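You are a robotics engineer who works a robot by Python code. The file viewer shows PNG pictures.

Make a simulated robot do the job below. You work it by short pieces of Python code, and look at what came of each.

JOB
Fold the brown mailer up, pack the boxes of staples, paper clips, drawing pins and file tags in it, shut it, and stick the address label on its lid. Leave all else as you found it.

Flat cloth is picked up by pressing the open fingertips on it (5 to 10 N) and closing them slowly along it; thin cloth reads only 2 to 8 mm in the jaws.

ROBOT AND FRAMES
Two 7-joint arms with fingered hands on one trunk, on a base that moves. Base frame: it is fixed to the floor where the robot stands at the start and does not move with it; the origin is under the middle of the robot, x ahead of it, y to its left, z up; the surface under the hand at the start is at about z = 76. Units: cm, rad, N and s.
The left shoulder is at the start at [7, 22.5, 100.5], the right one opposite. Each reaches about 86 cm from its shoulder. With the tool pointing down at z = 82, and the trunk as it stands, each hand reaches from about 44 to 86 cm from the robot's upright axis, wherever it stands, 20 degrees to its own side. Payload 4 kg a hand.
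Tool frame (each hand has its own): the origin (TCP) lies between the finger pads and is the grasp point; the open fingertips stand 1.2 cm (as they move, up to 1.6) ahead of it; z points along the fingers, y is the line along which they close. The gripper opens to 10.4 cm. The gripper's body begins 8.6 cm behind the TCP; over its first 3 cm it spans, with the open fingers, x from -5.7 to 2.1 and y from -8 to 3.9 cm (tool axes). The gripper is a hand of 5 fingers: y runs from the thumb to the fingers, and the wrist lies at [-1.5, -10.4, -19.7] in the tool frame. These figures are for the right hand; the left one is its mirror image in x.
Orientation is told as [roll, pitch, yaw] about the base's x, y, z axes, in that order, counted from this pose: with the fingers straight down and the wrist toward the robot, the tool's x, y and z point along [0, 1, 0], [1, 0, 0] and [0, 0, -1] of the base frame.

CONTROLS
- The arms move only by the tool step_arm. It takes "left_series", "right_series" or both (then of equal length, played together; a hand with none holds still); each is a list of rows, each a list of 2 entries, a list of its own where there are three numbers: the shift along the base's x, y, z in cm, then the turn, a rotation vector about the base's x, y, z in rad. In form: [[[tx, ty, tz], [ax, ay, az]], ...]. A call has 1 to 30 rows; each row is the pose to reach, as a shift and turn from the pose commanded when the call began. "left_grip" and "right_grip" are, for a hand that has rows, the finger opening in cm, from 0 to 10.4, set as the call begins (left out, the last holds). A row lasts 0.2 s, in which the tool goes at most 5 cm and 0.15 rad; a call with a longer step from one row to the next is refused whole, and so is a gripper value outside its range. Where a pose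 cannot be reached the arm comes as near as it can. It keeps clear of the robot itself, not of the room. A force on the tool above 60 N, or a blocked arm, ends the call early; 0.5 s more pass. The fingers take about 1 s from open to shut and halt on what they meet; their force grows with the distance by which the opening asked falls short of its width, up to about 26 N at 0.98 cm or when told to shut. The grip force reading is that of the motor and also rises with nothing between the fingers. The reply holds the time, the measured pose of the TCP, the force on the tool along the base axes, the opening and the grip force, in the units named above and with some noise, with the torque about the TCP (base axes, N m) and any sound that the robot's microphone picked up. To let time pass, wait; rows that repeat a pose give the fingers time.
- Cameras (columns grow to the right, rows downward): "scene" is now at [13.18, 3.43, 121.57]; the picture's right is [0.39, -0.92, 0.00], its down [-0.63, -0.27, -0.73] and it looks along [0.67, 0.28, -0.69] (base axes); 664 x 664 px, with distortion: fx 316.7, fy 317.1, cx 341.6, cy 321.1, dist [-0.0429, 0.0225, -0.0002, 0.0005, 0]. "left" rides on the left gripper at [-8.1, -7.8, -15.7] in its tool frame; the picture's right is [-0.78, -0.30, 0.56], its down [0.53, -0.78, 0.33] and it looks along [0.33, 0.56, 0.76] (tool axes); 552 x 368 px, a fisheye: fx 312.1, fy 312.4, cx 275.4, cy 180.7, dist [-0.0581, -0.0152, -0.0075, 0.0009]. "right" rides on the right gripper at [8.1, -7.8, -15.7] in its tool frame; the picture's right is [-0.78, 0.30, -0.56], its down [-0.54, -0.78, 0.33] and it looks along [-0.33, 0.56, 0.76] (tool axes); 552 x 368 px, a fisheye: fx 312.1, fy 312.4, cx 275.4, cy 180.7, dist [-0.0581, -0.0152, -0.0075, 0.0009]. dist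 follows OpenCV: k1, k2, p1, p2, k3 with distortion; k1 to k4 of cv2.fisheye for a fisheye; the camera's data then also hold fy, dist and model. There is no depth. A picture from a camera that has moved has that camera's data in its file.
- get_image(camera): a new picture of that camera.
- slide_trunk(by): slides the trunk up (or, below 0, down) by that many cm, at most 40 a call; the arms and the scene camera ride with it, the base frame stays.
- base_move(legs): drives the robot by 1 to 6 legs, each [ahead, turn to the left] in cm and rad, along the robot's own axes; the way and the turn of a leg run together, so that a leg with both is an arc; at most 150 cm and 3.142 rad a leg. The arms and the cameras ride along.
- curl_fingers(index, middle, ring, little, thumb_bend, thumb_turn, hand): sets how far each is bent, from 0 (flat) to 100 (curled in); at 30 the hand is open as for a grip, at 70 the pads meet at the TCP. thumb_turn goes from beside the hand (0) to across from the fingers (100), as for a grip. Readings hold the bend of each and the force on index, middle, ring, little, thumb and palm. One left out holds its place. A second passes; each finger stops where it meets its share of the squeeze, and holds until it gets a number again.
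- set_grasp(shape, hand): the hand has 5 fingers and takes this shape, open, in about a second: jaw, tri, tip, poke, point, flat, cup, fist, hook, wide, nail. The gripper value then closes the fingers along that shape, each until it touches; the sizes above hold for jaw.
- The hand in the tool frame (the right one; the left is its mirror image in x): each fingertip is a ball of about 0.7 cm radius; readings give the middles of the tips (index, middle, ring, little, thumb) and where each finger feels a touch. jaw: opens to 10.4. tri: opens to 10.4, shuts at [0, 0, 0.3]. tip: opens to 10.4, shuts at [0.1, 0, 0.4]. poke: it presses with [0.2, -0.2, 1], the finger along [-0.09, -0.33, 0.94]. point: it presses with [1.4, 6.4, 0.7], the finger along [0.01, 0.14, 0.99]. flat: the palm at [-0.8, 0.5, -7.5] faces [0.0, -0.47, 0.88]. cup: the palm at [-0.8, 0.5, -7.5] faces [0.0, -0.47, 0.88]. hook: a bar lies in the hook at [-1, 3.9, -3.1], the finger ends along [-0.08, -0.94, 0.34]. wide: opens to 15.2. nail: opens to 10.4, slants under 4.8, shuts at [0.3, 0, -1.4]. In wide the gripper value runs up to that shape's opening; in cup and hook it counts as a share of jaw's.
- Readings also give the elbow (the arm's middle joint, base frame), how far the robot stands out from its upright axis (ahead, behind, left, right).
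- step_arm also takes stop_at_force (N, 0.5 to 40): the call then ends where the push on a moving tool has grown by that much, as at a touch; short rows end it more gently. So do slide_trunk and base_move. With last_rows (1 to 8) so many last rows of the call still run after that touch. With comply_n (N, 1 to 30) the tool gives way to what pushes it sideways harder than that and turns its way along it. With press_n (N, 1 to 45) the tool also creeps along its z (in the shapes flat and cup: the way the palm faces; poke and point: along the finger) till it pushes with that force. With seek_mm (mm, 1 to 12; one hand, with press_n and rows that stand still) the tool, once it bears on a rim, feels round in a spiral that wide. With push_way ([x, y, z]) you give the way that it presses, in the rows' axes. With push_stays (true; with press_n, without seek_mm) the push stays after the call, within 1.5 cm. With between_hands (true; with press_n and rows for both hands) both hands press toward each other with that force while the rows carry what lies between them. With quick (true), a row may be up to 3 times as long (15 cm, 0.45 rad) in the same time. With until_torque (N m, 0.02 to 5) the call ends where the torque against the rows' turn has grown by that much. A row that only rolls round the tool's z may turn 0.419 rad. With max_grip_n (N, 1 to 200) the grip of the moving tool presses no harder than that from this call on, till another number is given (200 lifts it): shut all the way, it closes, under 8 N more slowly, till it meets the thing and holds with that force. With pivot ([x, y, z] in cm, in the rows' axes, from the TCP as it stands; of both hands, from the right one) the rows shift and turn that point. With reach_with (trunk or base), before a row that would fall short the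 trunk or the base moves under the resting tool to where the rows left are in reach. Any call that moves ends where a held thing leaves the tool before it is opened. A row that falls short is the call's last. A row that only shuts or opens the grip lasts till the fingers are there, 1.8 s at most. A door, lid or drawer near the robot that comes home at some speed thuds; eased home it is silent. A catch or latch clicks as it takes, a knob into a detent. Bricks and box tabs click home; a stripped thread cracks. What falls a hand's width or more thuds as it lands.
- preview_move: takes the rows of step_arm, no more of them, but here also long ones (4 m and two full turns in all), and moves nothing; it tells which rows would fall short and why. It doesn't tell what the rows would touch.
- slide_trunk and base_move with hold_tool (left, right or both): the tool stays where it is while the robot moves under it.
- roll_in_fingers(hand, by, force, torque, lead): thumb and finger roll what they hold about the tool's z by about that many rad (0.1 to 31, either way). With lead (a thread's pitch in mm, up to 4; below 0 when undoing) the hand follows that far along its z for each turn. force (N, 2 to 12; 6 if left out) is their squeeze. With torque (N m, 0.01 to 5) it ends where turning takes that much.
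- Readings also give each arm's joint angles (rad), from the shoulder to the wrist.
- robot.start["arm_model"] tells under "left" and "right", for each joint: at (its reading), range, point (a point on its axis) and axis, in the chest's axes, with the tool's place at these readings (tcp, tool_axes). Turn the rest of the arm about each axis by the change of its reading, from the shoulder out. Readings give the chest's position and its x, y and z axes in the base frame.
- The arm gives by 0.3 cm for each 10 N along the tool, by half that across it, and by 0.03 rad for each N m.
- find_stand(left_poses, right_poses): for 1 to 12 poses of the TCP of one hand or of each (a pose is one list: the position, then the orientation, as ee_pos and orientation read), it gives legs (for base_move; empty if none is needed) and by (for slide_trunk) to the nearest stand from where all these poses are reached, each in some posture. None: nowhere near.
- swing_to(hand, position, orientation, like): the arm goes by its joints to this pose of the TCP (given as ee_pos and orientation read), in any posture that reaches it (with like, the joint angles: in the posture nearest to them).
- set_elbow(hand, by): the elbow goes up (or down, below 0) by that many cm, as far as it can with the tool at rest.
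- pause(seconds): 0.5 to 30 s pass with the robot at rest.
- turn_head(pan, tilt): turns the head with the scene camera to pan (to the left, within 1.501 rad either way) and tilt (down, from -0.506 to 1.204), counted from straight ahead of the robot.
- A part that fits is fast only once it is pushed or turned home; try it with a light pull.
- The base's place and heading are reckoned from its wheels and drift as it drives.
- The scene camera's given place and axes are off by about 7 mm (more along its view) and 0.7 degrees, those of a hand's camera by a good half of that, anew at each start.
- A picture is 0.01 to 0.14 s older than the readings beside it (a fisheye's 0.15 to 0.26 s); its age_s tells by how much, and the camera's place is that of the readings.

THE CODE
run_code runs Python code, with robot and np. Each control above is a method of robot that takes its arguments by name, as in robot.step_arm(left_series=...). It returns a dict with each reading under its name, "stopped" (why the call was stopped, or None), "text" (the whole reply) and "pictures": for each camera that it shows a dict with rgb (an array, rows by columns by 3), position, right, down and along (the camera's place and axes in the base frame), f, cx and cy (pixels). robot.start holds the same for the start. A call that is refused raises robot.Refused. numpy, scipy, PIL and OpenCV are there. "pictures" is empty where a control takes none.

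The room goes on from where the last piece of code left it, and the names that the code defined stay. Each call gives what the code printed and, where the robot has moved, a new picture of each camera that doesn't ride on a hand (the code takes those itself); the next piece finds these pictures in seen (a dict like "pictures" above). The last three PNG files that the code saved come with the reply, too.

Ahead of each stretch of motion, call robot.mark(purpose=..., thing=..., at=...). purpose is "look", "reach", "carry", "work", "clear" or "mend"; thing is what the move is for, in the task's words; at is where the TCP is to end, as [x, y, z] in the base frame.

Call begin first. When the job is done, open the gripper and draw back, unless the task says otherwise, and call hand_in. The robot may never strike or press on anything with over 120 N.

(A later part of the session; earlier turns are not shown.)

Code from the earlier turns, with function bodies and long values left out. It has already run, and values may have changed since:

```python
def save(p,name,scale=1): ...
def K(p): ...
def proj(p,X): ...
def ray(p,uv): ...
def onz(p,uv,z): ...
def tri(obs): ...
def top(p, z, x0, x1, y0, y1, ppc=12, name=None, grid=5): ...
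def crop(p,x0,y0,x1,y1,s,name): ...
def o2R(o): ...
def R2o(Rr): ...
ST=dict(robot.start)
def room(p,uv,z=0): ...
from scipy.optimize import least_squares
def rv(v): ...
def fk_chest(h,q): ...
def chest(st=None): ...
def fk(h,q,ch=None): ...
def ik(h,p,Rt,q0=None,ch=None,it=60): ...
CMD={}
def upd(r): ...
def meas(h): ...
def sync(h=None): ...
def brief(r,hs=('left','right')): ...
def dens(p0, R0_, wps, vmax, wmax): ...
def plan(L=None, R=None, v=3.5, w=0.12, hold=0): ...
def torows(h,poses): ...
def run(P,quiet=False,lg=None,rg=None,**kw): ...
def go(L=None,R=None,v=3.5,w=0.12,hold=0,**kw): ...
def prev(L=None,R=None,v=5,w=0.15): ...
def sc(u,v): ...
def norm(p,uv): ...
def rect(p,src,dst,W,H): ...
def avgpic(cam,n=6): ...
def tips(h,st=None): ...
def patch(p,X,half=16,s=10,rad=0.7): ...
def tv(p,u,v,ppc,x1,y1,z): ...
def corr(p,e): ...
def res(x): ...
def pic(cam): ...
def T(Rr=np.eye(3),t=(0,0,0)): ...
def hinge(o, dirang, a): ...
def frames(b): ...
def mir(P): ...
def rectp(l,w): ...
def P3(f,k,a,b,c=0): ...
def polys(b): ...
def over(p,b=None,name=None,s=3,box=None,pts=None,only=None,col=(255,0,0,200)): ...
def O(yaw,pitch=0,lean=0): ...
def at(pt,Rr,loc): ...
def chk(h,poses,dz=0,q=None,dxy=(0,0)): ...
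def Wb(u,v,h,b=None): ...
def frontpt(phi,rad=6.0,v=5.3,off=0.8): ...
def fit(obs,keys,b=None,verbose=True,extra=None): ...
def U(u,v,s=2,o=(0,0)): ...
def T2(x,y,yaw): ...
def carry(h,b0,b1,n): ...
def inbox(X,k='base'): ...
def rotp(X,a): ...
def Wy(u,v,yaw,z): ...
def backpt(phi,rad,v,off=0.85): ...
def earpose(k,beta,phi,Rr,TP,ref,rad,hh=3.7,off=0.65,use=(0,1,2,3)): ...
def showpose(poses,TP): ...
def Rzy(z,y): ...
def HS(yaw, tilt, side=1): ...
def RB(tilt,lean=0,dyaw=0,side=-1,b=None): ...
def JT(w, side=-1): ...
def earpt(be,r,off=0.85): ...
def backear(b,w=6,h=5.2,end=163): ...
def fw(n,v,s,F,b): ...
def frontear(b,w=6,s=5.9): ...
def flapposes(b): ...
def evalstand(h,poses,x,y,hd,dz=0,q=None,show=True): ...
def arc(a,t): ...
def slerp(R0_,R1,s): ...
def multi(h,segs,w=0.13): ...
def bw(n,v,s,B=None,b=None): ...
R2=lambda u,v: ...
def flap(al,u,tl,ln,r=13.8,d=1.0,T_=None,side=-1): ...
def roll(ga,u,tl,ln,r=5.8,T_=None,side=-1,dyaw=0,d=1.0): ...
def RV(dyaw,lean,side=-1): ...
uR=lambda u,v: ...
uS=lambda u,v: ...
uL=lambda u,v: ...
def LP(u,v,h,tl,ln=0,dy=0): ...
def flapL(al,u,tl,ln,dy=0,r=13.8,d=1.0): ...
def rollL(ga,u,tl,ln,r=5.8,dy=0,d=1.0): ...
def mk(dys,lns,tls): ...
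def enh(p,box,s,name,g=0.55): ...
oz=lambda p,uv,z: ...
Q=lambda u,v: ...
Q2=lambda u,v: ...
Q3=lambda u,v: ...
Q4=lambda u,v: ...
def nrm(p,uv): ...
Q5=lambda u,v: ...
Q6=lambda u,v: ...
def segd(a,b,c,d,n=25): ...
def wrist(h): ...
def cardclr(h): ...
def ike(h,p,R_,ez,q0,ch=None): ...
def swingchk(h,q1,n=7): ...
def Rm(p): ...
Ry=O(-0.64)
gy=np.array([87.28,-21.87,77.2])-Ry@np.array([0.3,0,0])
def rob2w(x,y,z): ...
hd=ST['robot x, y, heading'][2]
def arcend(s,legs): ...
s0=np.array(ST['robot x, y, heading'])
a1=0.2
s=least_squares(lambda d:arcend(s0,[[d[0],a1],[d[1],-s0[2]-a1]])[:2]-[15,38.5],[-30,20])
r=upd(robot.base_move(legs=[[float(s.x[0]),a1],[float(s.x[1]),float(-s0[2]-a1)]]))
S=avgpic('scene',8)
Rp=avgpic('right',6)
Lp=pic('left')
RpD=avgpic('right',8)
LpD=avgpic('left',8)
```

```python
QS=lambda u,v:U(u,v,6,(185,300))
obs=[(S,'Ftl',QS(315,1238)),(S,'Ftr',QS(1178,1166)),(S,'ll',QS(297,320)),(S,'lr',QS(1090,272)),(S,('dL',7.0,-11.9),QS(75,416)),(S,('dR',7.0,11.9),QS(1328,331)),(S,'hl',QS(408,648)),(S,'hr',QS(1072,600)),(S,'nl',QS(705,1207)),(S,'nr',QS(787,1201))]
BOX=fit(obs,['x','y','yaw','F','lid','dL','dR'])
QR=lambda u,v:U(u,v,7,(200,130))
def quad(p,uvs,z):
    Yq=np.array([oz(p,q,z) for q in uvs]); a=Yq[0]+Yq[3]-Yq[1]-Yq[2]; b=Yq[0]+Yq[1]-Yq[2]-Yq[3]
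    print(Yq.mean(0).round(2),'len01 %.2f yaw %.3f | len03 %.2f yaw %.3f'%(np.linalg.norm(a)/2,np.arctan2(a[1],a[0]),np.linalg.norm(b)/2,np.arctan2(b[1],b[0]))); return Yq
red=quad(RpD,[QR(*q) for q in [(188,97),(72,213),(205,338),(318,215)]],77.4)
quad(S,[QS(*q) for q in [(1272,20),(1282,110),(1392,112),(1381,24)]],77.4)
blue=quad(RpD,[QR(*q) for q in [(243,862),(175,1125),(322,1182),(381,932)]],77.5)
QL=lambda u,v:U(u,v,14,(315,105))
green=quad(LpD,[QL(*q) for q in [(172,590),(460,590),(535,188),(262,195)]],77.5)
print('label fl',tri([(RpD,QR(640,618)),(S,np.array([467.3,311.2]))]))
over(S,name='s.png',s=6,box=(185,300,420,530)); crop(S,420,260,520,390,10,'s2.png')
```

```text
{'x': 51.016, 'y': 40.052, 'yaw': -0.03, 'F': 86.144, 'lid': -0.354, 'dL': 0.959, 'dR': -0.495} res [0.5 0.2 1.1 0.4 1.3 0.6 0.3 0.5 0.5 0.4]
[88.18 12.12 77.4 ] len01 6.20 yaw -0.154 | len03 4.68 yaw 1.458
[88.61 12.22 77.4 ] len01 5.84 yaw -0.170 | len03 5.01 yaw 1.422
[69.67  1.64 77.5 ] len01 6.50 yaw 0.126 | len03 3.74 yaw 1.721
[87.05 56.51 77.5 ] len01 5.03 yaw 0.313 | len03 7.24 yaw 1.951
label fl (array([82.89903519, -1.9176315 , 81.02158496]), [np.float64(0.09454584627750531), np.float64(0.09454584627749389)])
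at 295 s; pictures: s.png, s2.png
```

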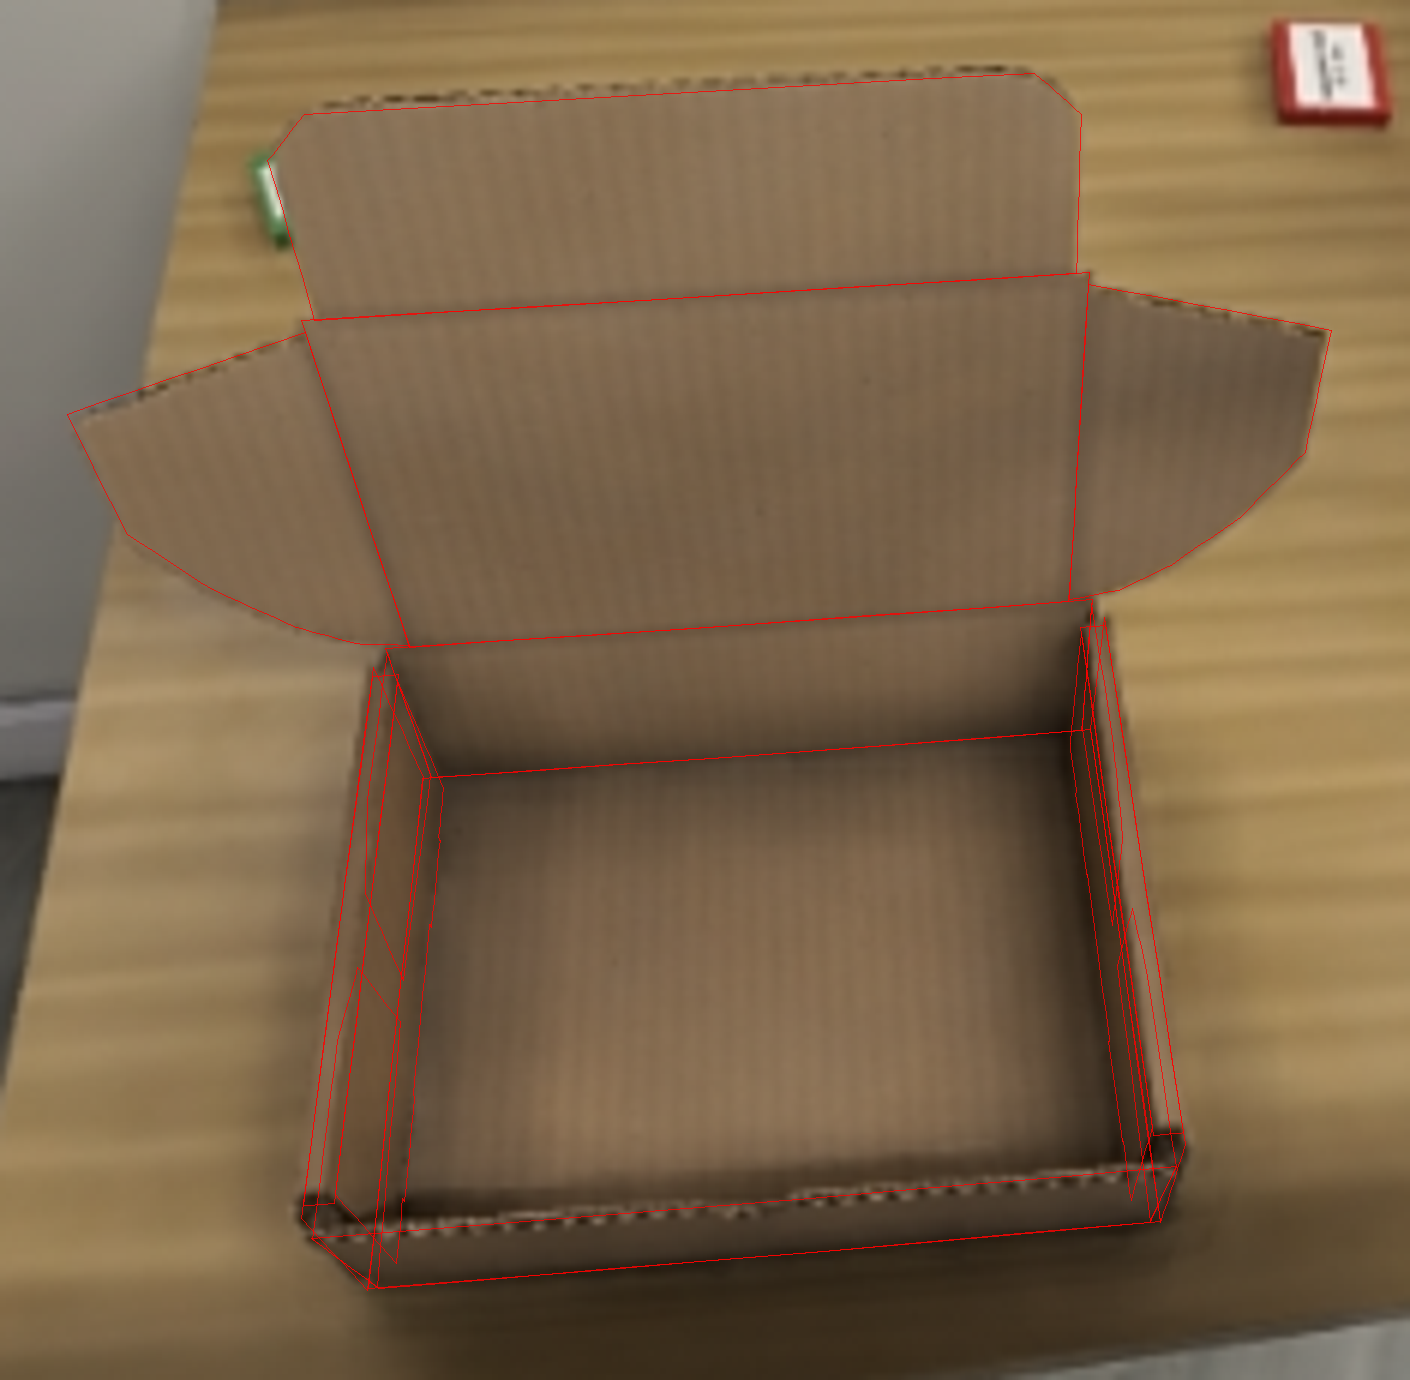

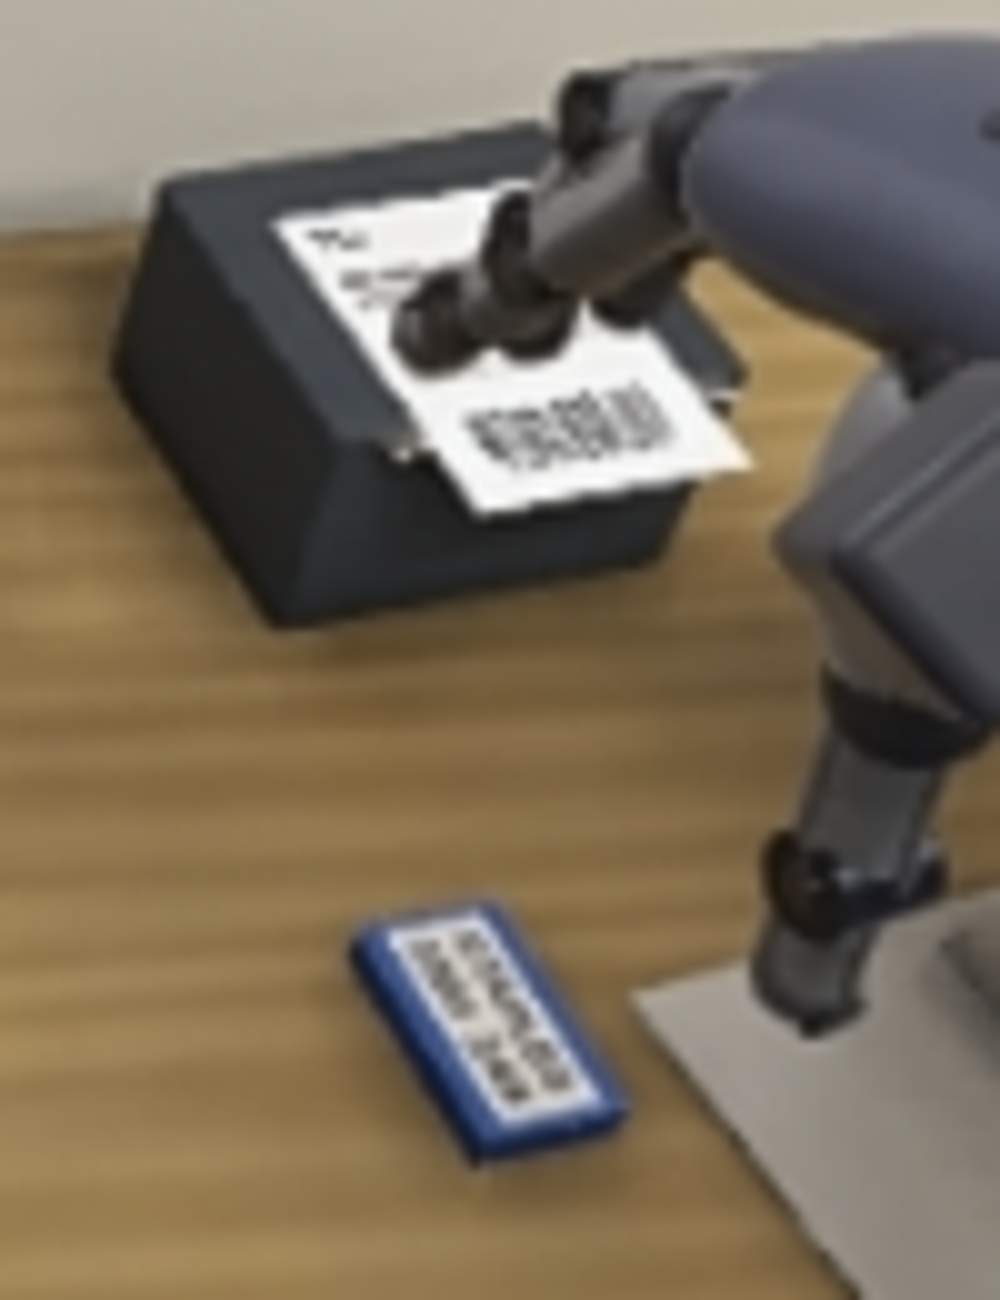

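```python
def G(h,c,yaw,lean,w,zs=76.03,clr=0.12):
    sd=1 if h=='left' else -1; R_=O(yaw,0,lean*sd); T_=JT(w,sd); low=(T_@R_.T)[:,2].min()
    mid=R_@np.array([0.15*sd,0,0.4]); return np.array([c[0]-mid[0],c[1]-mid[1],zs+clr+0.7-low]),R_
def up(P_,dz): return (P_[0]+[0,0,dz],P_[1])
Rpy=O(BOX['yaw']-1.571); py=(Wb(-2.5,0,1.33)-Rpy@np.array([0.3,-0.2,0]),Rpy)
gr=G('right',(88.35,12.15),-0.16,0.0,6.0); print(gr[0])
Ls=[(np.array([50,58,102.]),O(-1.15,0.03)),(py[0]+[0,3,15],O(-1.5)),up(py,8.5)]
Rs=[(np.array([72,12,98.]),O(0,0.15)),(np.array([84,12.2,90.]),O(-0.12,0.05)),up(gr,7.5)]
chk('left',Ls+[py]); chk('right',Rs+[gr]); t=prev(L=Ls+[py],R=Rs+[gr])
if 'short' not in t:
    robot.mark(purpose='carry',thing='box of file tags (right hand reaches for the red box)',at=list(map(float,py[0].round(1))))
    r=go(L=Ls,R=Rs,v=4,w=0.13,rg=8.6,hold=1); print(cardclr('right'))
    Rp=avgpic('right',6); over(Rp,name='r.png',s=2.5,pts=red,only=[]); Lp=pic('left'); over(Lp,name='l.png',s=2)
```

```text
[88.37389773 12.29808409 77.3       ]
l [ 50.  58. 102.] err 0.0 0.00 q [ 1.02  1.42 -0.81  2.43  1.79 -1.1  -0.17] margin 0.08 elb [ 29.  93. 115.] wr [ 47.  69. 121.]
l [48.2 42.9 92.6] err 0.0 0.00 q [ 1.02  0.81 -1.17  2.37  1.32 -1.17 -0.05] margin 0.15 elb [ 43.  83. 105.] wr [ 49.  53. 112.]
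l [48.2 39.9 86.1] err 0.0 0.00 q [ 0.93  0.71 -1.31  2.24  1.21 -1.08 -0.19] margin 0.28 elb [ 44.  81. 102.] wr [ 50.  50. 106.]
l [48.2 39.9 77.6] err 0.0 0.00 q [ 0.74  0.69 -1.34  2.09  1.07 -0.97 -0.34] margin 0.42 elb [41. 80. 98.] wr [50. 50. 97.]
r [72. 12. 98.] err 0.0 0.00 q [ 1.29  1.1  -1.28  2.04  0.82 -1.2   1.02] margin 0.47 elb [ 38. -13. 113.] wr [ 59.  10. 116.]
r [84.  12.2 90. ] err 0.0 0.00 q [ 1.23  0.74 -1.29  1.43  0.79 -1.11  0.89] margin 0.90 elb [ 47.  -5. 109.] wr [ 72.  12. 109.]
r [88.4 12.3 84.8] err 0.0 0.00 q [ 1.18  0.55 -1.24  1.07  0.79 -1.02  0.77] margin 0.95 elb [ 49.   0. 107.] wr [ 78.  12. 105.]
r [88.4 12.3 77.3] err 0.0 0.00 q [ 1.06  0.46 -1.19  0.91  0.7  -0.88  0.74] margin 0.86 elb [ 49.   2. 103.] wr [78. 12. 97.]
every row is in reach
left fingertips at the last pose, as now bent (base frame): [[47.7, 34.4, 77.1], [49.4, 34.4, 77.1], [51.0, 34.5, 77.4], [52.5, 34.7, 79.1], [48.6, 46.3, 77.5]]
right fingertips at the last pose, as now bent (base frame): [[94.3, 12.1, 76.9], [94.2, 10.4, 76.8], [93.9, 8.7, 77.2], [93.4, 7.2, 79.1], [82.7, 13.3, 77.0]]
t=298.9 stopped=None
 l p=[48.33, 40.2, 86.11] o=[0.001, 0.002, -1.601] F=[-0.4, 0.5, 0.3] T=[0.01, 0.03, 0.0] w=9.77 ff=[2.4, 4.7, 3.7, 0.0, 9.8, 0.0] q=[0.86, 0.7, -1.22, 2.24, 1.19, -1.15, -0.22]
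 r p=[88.59, 12.49, 84.58] o=[0.0, 0.0, -0.158] F=[0.0, -0.1, -1.1] T=[0.02, -0.01, 0.0] w=8.72 ff=[0.0, 0.1, 0.0, 0.0, 0.0, 0.1] q=[1.24, 0.55, -1.37, 1.06, 0.86, -0.97, 0.82]
 ! left joints allow a turn about the tool's z of: [3.491, -1.396]
 ! right joints allow a turn about the tool's z of: [1.047, -1.047]
(np.float64(10.9), array([ 50.,  -0., 109.]), array([ 78.,  13., 104.]))
at 299 s; pictures: scene, r.png, l.png
```

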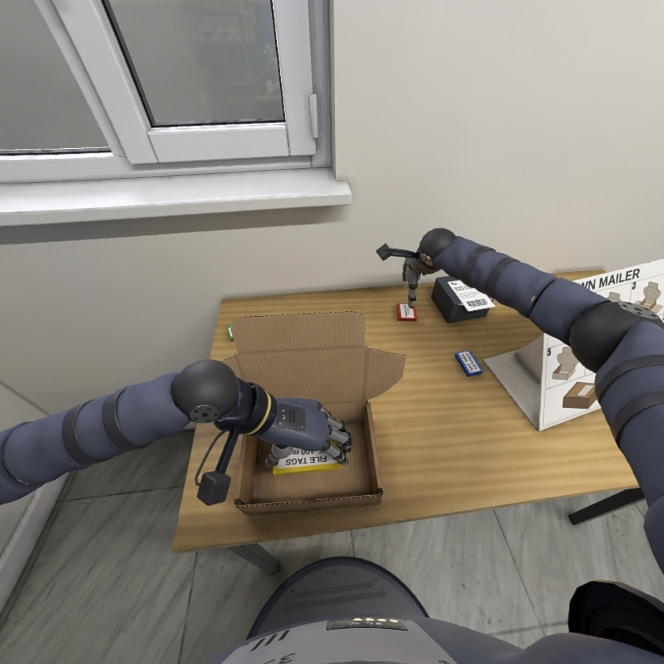

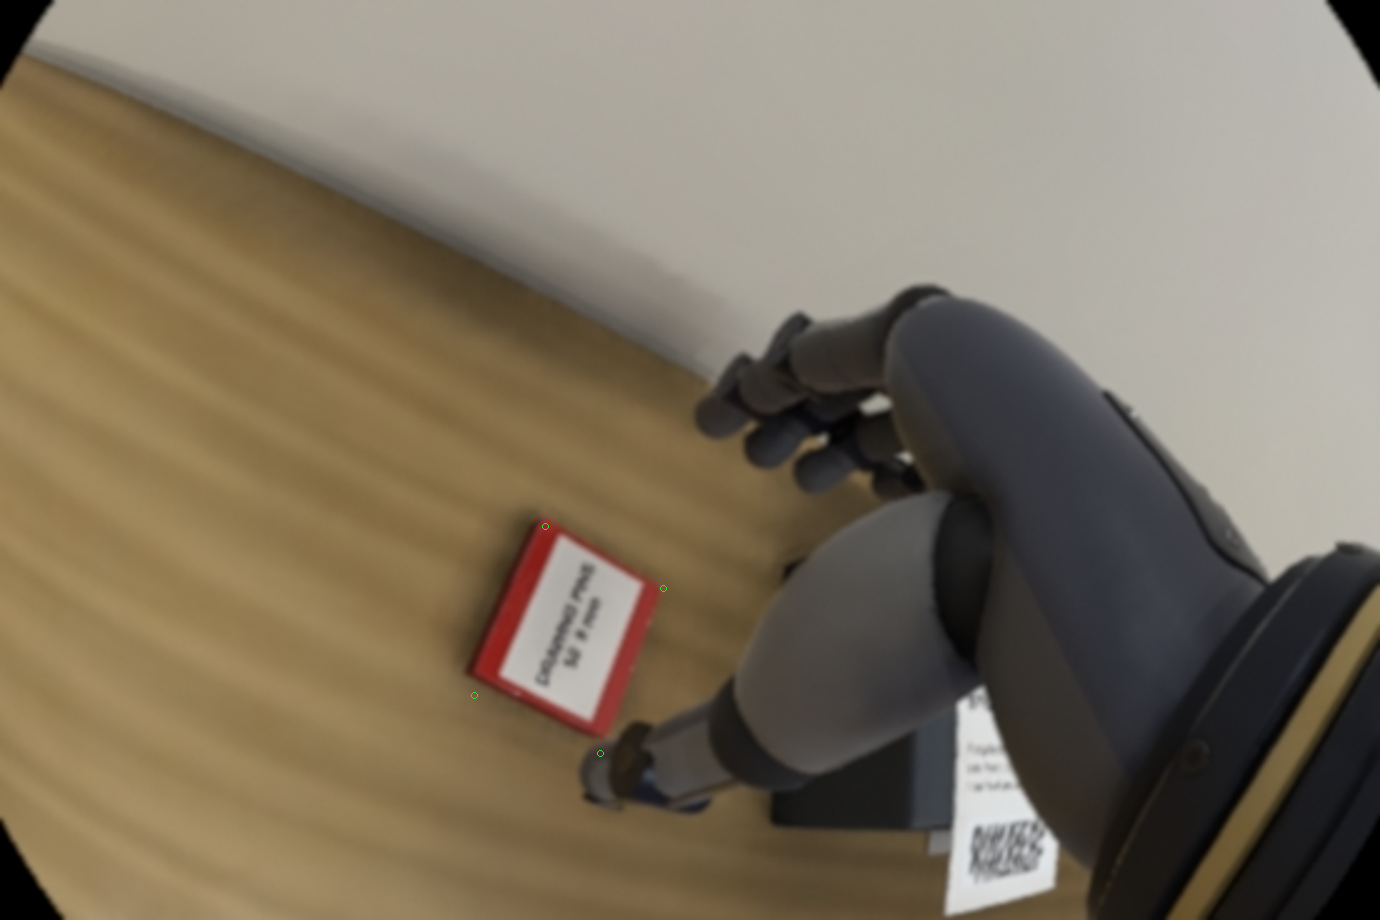

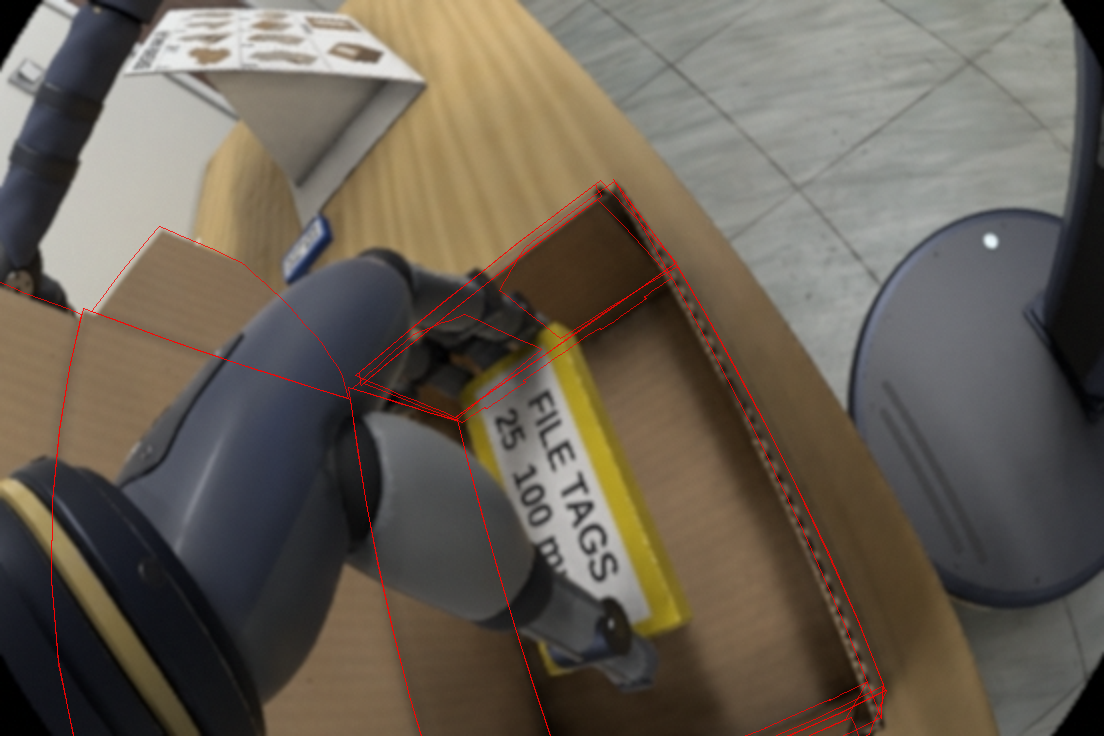

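```python
RpE=Rp
ra=[(188,97),(76,208),(205,332),(318,215)]; rb=[(546,517),(473,668),(604,737),(664,585)]
for a,b in zip(ra,rb): print(tri([(RpD,QR(*a)),(Rp,R2(*b))])[0].round(2))
red=quad(Rp,[R2(*q) for q in rb],77.2); c=red.mean(0)
print('label fl',tri([(RpD,QR(640,618)),(Rp,R2(945,915))]))
gr=G('right',c[:2],-0.16,0.0,5.7,clr=0.08)
r=go(L=[up(py,1.5),py],R=[up(gr,1.5),gr],v=2.2,hold=1); print(tips('right').round(2))
r=go(L=[py],R=[gr],hold=3,lg=12.2,rg=0,max_grip_n=10); print(tips('right').round(2),r['right_touch'])
Rp=pic('right'); save(Rp,'r.png',2); Lp=pic('left'); over(Lp,name='l.png',s=2)
```

```text
[91.99 13.95 76.95]
[86.39 14.83 76.58]
[85.41 10.23 77.03]
[91.22  9.2  77.24]
[88.71 12.11 77.2 ] len01 5.82 yaw -0.181 | len03 4.91 yaw 1.419
label fl (array([80.61255893, -0.62921072, 83.30911499]), [np.float64(0.08063091921609891), np.float64(0.08063091921610022)])
t=300.8 stopped=None
 l p=[48.16, 39.91, 77.58] o=[0.0, 0.005, -1.602] F=[0.1, -0.8, 1.4] T=[0.09, 0.02, -0.04] w=9.77 ff=[2.4, 4.8, 3.4, 0.1, 10.5, 0.1] q=[0.72, 0.68, -1.31, 2.09, 1.07, -1.0, -0.35]
 r p=[88.78, 12.34, 77.28] o=[0.0, -0.004, -0.159] F=[-0.3, -0.8, 2.8] T=[-0.05, -0.14, -0.04] w=8.78 ff=[0.0, 2.6, 0.1, 0.1, 0.1, 0.0] q=[1.15, 0.46, -1.41, 0.87, 0.83, -0.8, 0.81]
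 ! left joints allow a turn about the tool's z of: [3.491, -2.269]
 ! right joints allow a turn about the tool's z of: [0.873, -0.524]
[[93.82 12.15 76.9 ]
 [93.49 10.48 76.99]
 [93.42  8.94 77.29]
 [93.1   7.31 78.88]
 [83.74 13.22 76.98]]
t=303.3 stopped=None
 l p=[48.17, 39.92, 77.53] o=[0.0, 0.003, -1.601] F=[0.2, -0.5, 0.2] T=[0.01, 0.02, 0.04] w=11.72 ff=[0.0, 0.0, 0.0, 0.0, 0.1, 0.1] q=[0.72, 0.69, -1.31, 2.09, 1.07, -1.0, -0.35]
 r p=[88.82, 12.39, 77.24] o=[0.0, -0.002, -0.157] F=[0.5, 0.0, 3.0] T=[0.02, -0.09, -0.01] w=5.15 ff=[6.8, 3.0, 1.0, 0.0, 8.7, 0.1] q=[1.15, 0.46, -1.41, 0.87, 0.83, -0.8, 0.8]
 ! left joints allow a turn about the tool's z of: [3.491, -2.269]
 ! right joints allow a turn about the tool's z of: [0.873, -0.524]
[[92.06 12.51 76.9 ]
 [91.73 10.81 76.85]
 [91.53  9.15 77.21]
 [90.94  7.85 78.44]
 [85.23 12.97 77.01]] [[0.75, 2.91, 0.76], [-1.17, 2.66, 0.4], [-2.63, 2.51, -0.01], None, [-0.08, -3.25, 0.34]]
at 303 s; pictures: scene, r.png, l.png
```

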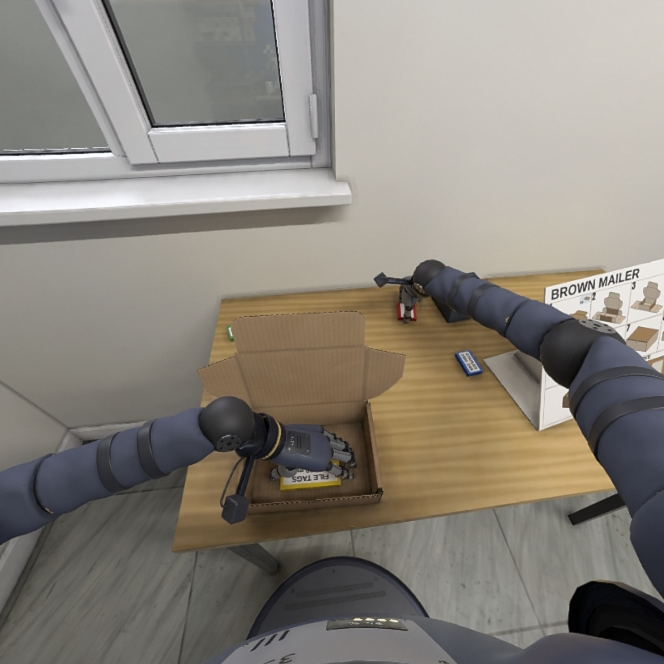

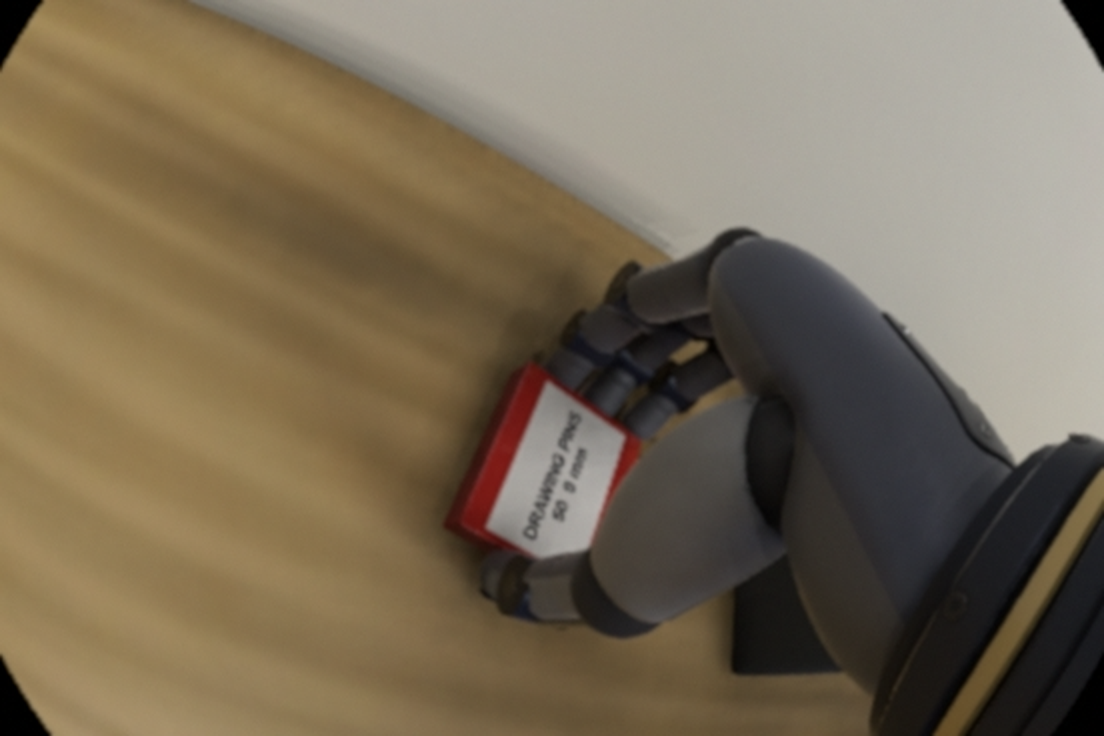

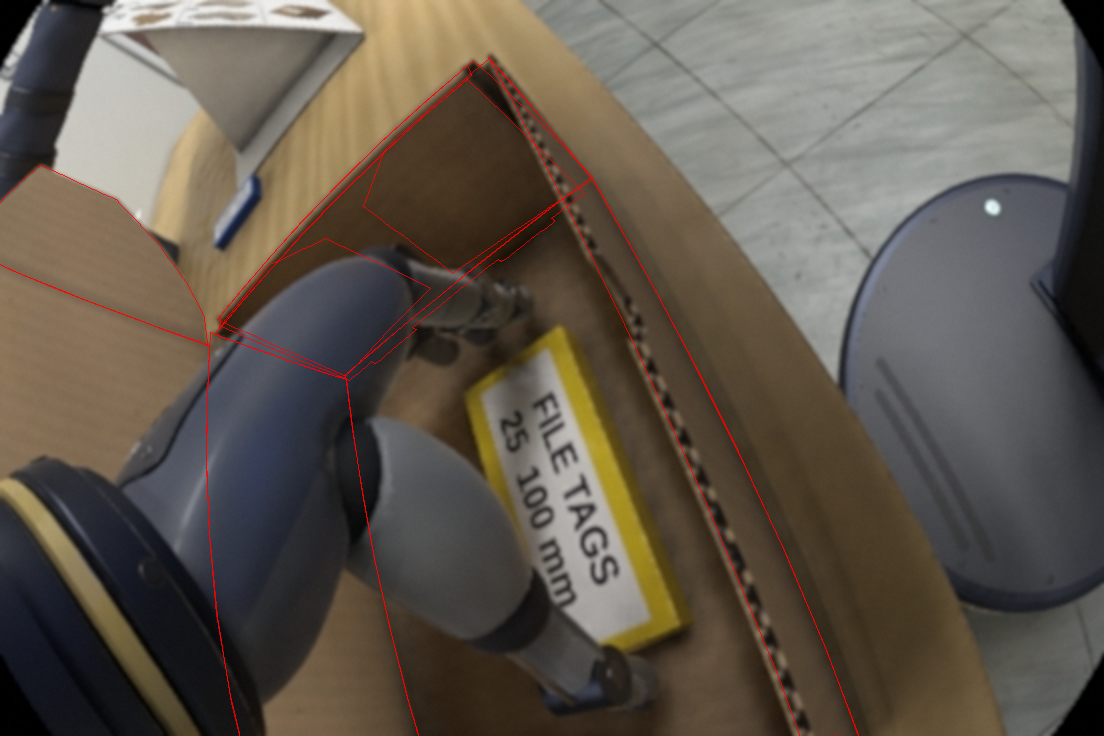

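```python
gg=G('left',(87.05,56.5),-1.21,0.27,7.2,zs=76.12,clr=0.08); print(gg[0])
Rpr=O(BOX['yaw']+1.571); pr=(Wb(-2.4,0,1.45+1.12)-Rpr@np.array([-0.2,-0.25,0]),Rpr)
Ls=[up(py,3),up(py,11),(np.array([49,58,98.]),O(-1.45,0,0.1)),(np.array([62,67,100.]),O(-1.3,0,0.2)),(np.array([80,61,93.]),O(-1.21,0,0.27)),up(gg,7.5)]
Rs=[up(gr,2.5),(gr[0]+[-2,0,9],gr[1]),(np.array([70,12,93.]),O(0.0,0.05)),(np.array([51,14,94.]),O(0.5,0.05)),(np.array([48.5,29,92.]),O(1.2)),up(pr,8)]
chk('left',Ls+[gg]); chk('right',Rs+[pr]); t=prev(L=Ls+[gg],R=Rs+[pr])
if 'short' not in t:
    robot.mark(purpose='carry',thing='box of drawing pins (left hand reaches for the green box)',at=list(map(float,pr[0].round(1))))
    P1=plan(Ls[:1],Rs[:1],v=1.3); keep=dict(CMD); CMD['left'],CMD['right']=Ls[0],Rs[0]; P2=plan(Ls[1:],Rs[1:],v=4.2,w=0.14,hold=1); CMD.update(keep)
    r=run({h:P1[h]+P2[h] for h in P1})
    Lp=avgpic('left',6); over(Lp,name='l.png',s=2.5,pts=green,only=[]); Rp=pic('right'); over(Rp,name='r.png',s=2)
```

```text
[86.8149188  56.41130098 77.49373577]
l [48.2 39.9 80.6] err 0.0 0.00 q [ 0.74  0.69 -1.26  2.15  1.1  -1.06 -0.31] margin 0.37 elb [41. 80. 98.] wr [ 50.  50. 100.]
l [48.2 39.9 88.6] err 0.0 0.00 q [ 0.93  0.69 -1.21  2.26  1.25 -1.17 -0.18] margin 0.25 elb [ 44.  80. 102.] wr [ 50.  50. 108.]
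l [49. 58. 98.] err 0.0 0.00 q [ 0.98  1.42 -0.93  2.43  1.79 -1.06 -0.54] margin 0.08 elb [ 29.  93. 115.] wr [ 47.  68. 118.]
l [ 62.  67. 100.] err 0.0 0.00 q [ 1.01  1.34 -0.86  2.    1.81 -1.16 -0.78] margin 0.51 elb [ 31.  92. 114.] wr [ 57.  76. 120.]
l [80. 61. 93.] err 0.0 0.00 q [ 1.12  0.78 -1.    1.41  1.47 -1.1  -0.84] margin 0.90 elb [ 45.  83. 108.] wr [ 73.  69. 112.]
l [86.8 56.4 85. ] err 0.0 0.00 q [ 1.1   0.47 -1.    0.95  1.42 -1.   -1.06] margin 0.87 elb [ 50.  74. 105.] wr [ 80.  65. 104.]
l [86.8 56.4 77.5] err 0.0 0.00 q [ 1.01  0.37 -0.92  0.76  1.4  -0.92 -1.23] margin 0.73 elb [ 49.  71. 102.] wr [80. 65. 97.]
r [88.7 12.3 79.8] err 0.0 0.00 q [ 1.12  0.49 -1.25  0.94  0.77 -0.9   0.76] margin 0.89 elb [ 50.   2. 105.] wr [78. 12. 99.]
r [86.7 12.3 86.3] err 0.0 0.00 q [ 1.15  0.59 -1.18  1.19  0.76 -1.09  0.79] margin 0.92 elb [ 48.  -1. 107.] wr [ 76.  12. 106.]
r [70. 12. 93.] err 0.0 0.00 q [ 1.08  1.07 -1.15  2.03  0.8  -1.24  0.97] margin 0.48 elb [ 38. -13. 110.] wr [ 59.  10. 112.]
r [51. 14. 94.] err 3.0 0.06 q [ 0.92  1.6  -1.13  2.51  0.99 -0.85  0.67] margin 0.00 elb [ 23. -17. 118.] wr [ 43.   6. 113.]
r [48.5 29.  92. ] err 0.0 0.00 q [ 0.97  0.99 -1.17  2.48  1.16 -1.11  0.21] margin 0.04 elb [ 39. -11. 107.] wr [ 46.  19. 112.]
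r [48.4 40.4 86.9] err 0.0 0.00 q [ 0.99  0.57 -1.35  2.2   1.12 -1.11 -0.02] margin 0.32 elb [ 46.  -1. 102.] wr [ 50.  30. 107.]
r [48.4 40.4 78.9] err 0.0 0.00 q [ 0.81  0.57 -1.39  2.07  0.98 -1.   -0.15] margin 0.44 elb [43. -0. 98.] wr [50. 30. 99.]
right hand would fall short: row 12, 13, 14, 15, 16 (row 12: joint 4 at its end (1 is at the shoulder); short by 2.8 cm and 0.07 rad; another posture of the arm reaches the last pose; with reach_with the robot looks for a place from which the rows are in reach)
left fingertips at the last pose, as now bent (base frame): [[88.8, 50.0, 77.3], [90.3, 50.4, 77.7], [91.8, 51.0, 78.6], [92.5, 51.8, 80.7], [84.5, 62.8, 77.8]]
right fingertips at the last pose, as now bent (base frame): [[48.1, 43.7, 78.3], [49.8, 43.5, 78.4], [51.4, 43.5, 78.8], [52.8, 43.1, 80.0], [48.4, 36.8, 78.5]]
at 303 s; pictures: scene
```

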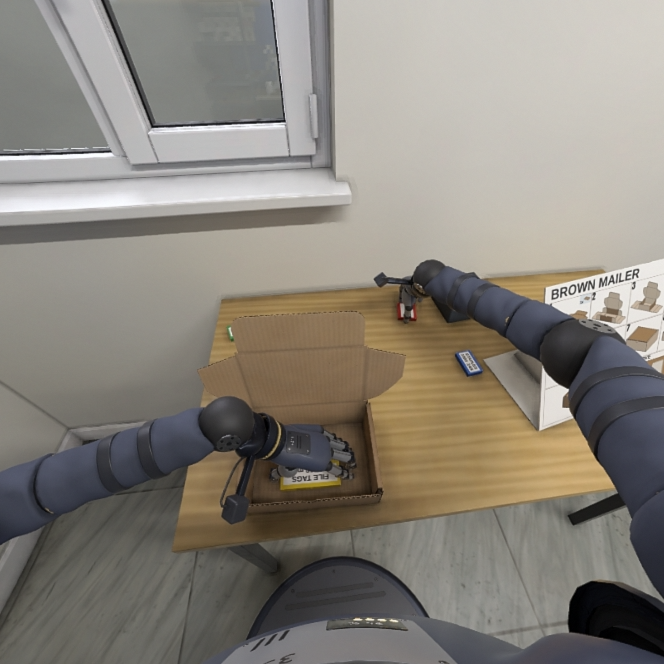

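```python
Rs=[up(gr,2.5),(gr[0]+[-2,0,8],gr[1]),(np.array([70,12,91.]),O(0.45,0.0)),(np.array([52,14,91.]),O(1.15,0.0)),(np.array([48.5,29,90.]),O(1.45)),up(pr,8)]
t=prev(L=Ls+[gg],R=Rs+[pr])
def two(Ls,Rs,v1=1.3,v=4.2,w=0.14,hold=1,**kw):
    P1=plan(Ls[:1] if Ls else None,Rs[:1] if Rs else None,v=v1); keep=dict(CMD)
    if Ls: CMD['left']=Ls[0]
    if Rs: CMD['right']=Rs[0]
    P2=plan(Ls[1:] if Ls else None,Rs[1:] if Rs else None,v=v,w=w,hold=hold); CMD.update(keep)
    return run({h:P1[h]+P2[h] for h in P1},**kw)
if 'short' not in t:
    robot.mark(purpose='carry',thing='box of drawing pins (left hand reaches for the green box)',at=list(map(float,pr[0].round(1))))
    r=two(Ls,Rs)
    Lp=avgpic('left',6); over(Lp,name='l.png',s=2.5,pts=green,only=[]); Rp=pic('right'); over(Rp,name='r.png',s=2)
```

```text
every row is in reach
left fingertips at the last pose, as now bent (base frame): [[88.8, 50.0, 77.3], [90.3, 50.4, 77.7], [91.8, 51.0, 78.6], [92.5, 51.8, 80.7], [84.5, 62.8, 77.8]]
right fingertips at the last pose, as now bent (base frame): [[48.1, 43.7, 78.3], [49.8, 43.5, 78.4], [51.4, 43.5, 78.8], [52.8, 43.1, 80.0], [48.4, 36.8, 78.5]]
t=308.7 stopped=None
 l p=[86.76, 56.26, 84.97] o=[0.27, 0.003, -1.212] F=[-0.2, -0.5, -0.8] T=[-0.02, 0.0, -0.01] w=11.76 ff=[0.1, 0.0, 0.0, 0.1, 0.0, 0.0] q=[1.11, 0.48, -1.02, 0.96, 1.43, -1.0, -1.05]
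 r p=[48.73, 40.45, 86.73] o=[-0.003, 0.005, 1.542] F=[0.7, -0.6, -0.8] T=[0.01, -0.01, 0.03] w=5.09 ff=[5.5, 3.4, 1.3, 0.0, 10.1, 0.0] q=[1.14, 0.58, -1.52, 2.19, 1.14, -0.99, 0.05]
 ! left joints allow a turn about the tool's z of: [0.524, -2.967]
 ! right joints allow a turn about the tool's z of: [1.396, -3.491]
at 309 s; pictures: scene, l.png, r.png
```

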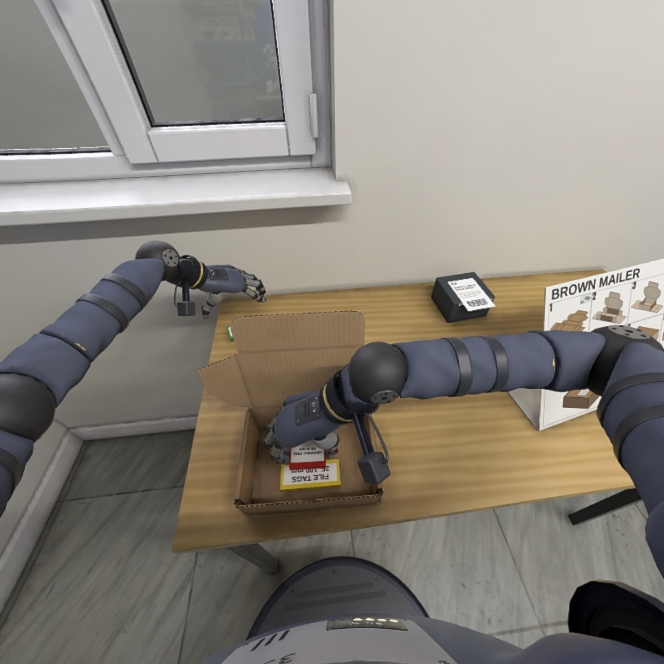

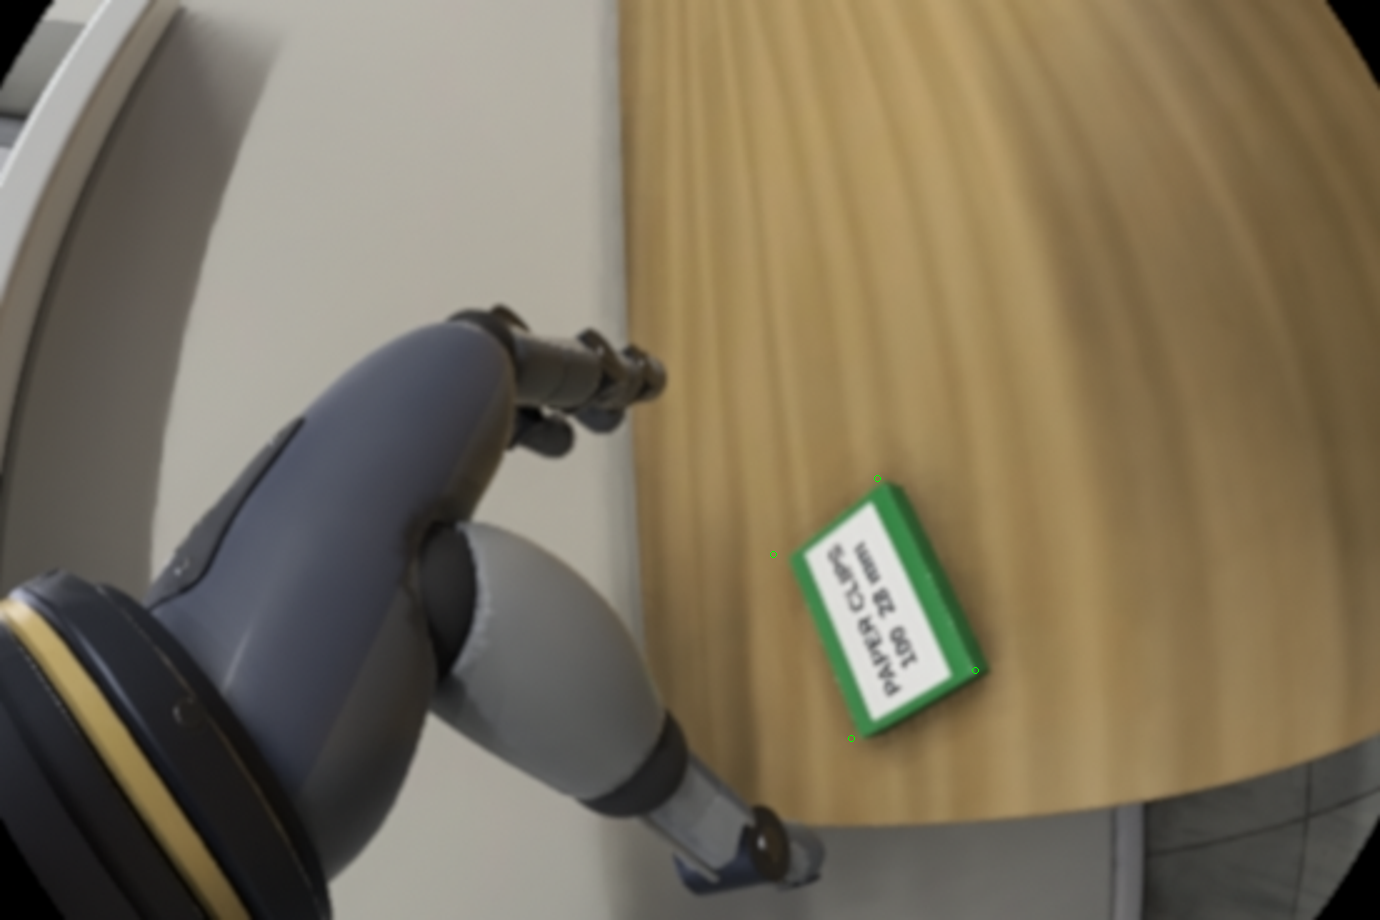

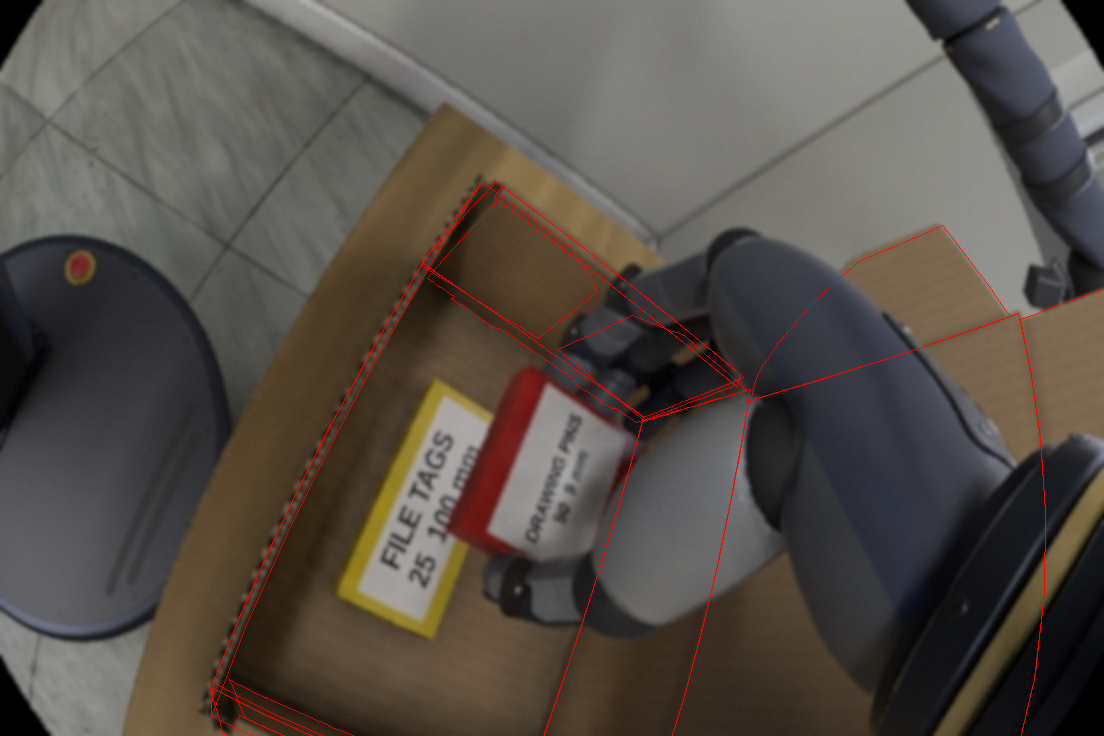

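```python
gb=[(864,738),(973,672),(885,481),(791,556)]
# height of the green box from its side edge
for z in (77.1,77.3,77.5):
    a=oz(Lp,R2(973,672),z); print(z,a.round(2),oz(Lp,R2(989,669),76.1).round(2))
green=quad(Lp,[R2(*q) for q in gb],77.3); c=green.mean(0)
yq=quad(Rp,[U(*q,2) for q in [(437,380),(338,594),(433,637)]]+[U(515,425,2)],77.75); print(inbox(yq[:3]))
gg=G('left',c[:2],-1.23,0.27,7.0,zs=76.1,clr=0.05)
ym=(yq[0]+yq[2])/2; pr=(np.array([ym[0],ym[1],76.33+1.45+1.12])-Rpr@np.array([-0.2,-0.25,0]),Rpr); print(pr[0])
r=go(L=[up(gg,1.5),gg],R=[up(pr,1.5),pr],v=2.2,lg=9.6,hold=1); print(tips('left').round(2))
r=go(L=[gg],R=[pr],hold=3,lg=0,rg=7.6,max_grip_n=10); print(tips('left').round(2),r['left_touch'])
Lp=pic('left'); save(Lp,'l.png',2); Rp=pic('right'); over(Rp,name='r.png',s=2)
```

```text
77.1 [83.62 59.08 77.1 ] [83.56 59.05 76.1 ]
77.3 [83.52 59.08 77.3 ] [83.56 59.05 76.1 ]
77.5 [83.42 59.09 77.5 ] [83.56 59.05 76.1 ]
[86.81 56.59 77.3 ] len01 4.56 yaw 0.357 | len03 7.02 yaw 1.916
[48.54 40.38 77.75] len01 10.66 yaw 1.542 | len03 4.39 yaw -3.139
[[-4.66  5.48  1.55]
 [-4.69 -5.12  1.55]
 [-0.26 -5.04  1.55]]
[48.36766847 40.60154313 78.9       ]
t=310.1 stopped=None
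 l p=[86.58, 56.57, 77.3] o=[0.269, 0.001, -1.225] F=[1.5, -0.5, 0.0] T=[0.02, 0.0, 0.03] w=9.69 ff=[0.0, 0.0, 0.0, 0.0, 0.0, 0.1] q=[1.02, 0.39, -0.98, 0.77, 1.46, -0.9, -1.25]
 r p=[48.6, 40.82, 78.84] o=[-0.003, 0.005, 1.542] F=[0.4, 0.5, -0.8] T=[-0.01, 0.0, -0.05] w=5.1 ff=[5.6, 3.3, 1.0, 0.0, 9.7, 0.0] q=[1.0, 0.56, -1.61, 2.06, 1.0, -0.86, -0.02]
 ! left joints allow a turn about the tool's z of: [0.349, -2.793]
 ! right joints allow a turn about the tool's z of: [1.745, -3.316]
[[88.05 51.24 76.76]
 [89.52 51.82 77.2 ]
 [90.99 52.25 77.96]
 [91.77 53.05 79.98]
 [84.7  61.96 77.18]]
t=312.0 stopped=None
 l p=[86.55, 56.66, 77.3] o=[0.268, -0.001, -1.225] F=[0.2, 0.3, 2.2] T=[-0.08, -0.04, -0.02] w=6.6 ff=[7.5, 3.3, 0.0, 0.0, 8.8, 0.1] q=[1.02, 0.39, -0.98, 0.77, 1.47, -0.9, -1.25]
 r p=[48.6, 40.81, 78.87] o=[-0.003, 0.005, 1.542] F=[-0.2, -0.2, 0.1] T=[0.01, -0.02, 0.0] w=7.51 ff=[0.1, 0.0, 0.1, 0.0, 0.0, 0.0] q=[1.0, 0.56, -1.61, 2.06, 1.0, -0.86, -0.02]
 ! left joints allow a turn about the tool's z of: [0.349, -2.793]
 ! right joints allow a turn about the tool's z of: [1.745, -3.316]
[[87.71 52.51 76.76]
 [89.08 53.05 77.17]
 [90.32 54.05 78.1 ]
 [91.48 53.9  79.54]
 [85.3  60.48 76.99]] [[-0.65, 4.04, 0.68], [1.13, 3.79, 0.4], None, None, [-0.08, -3.4, 0.28]]
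at 312 s; pictures: scene, l.png, r.png
```

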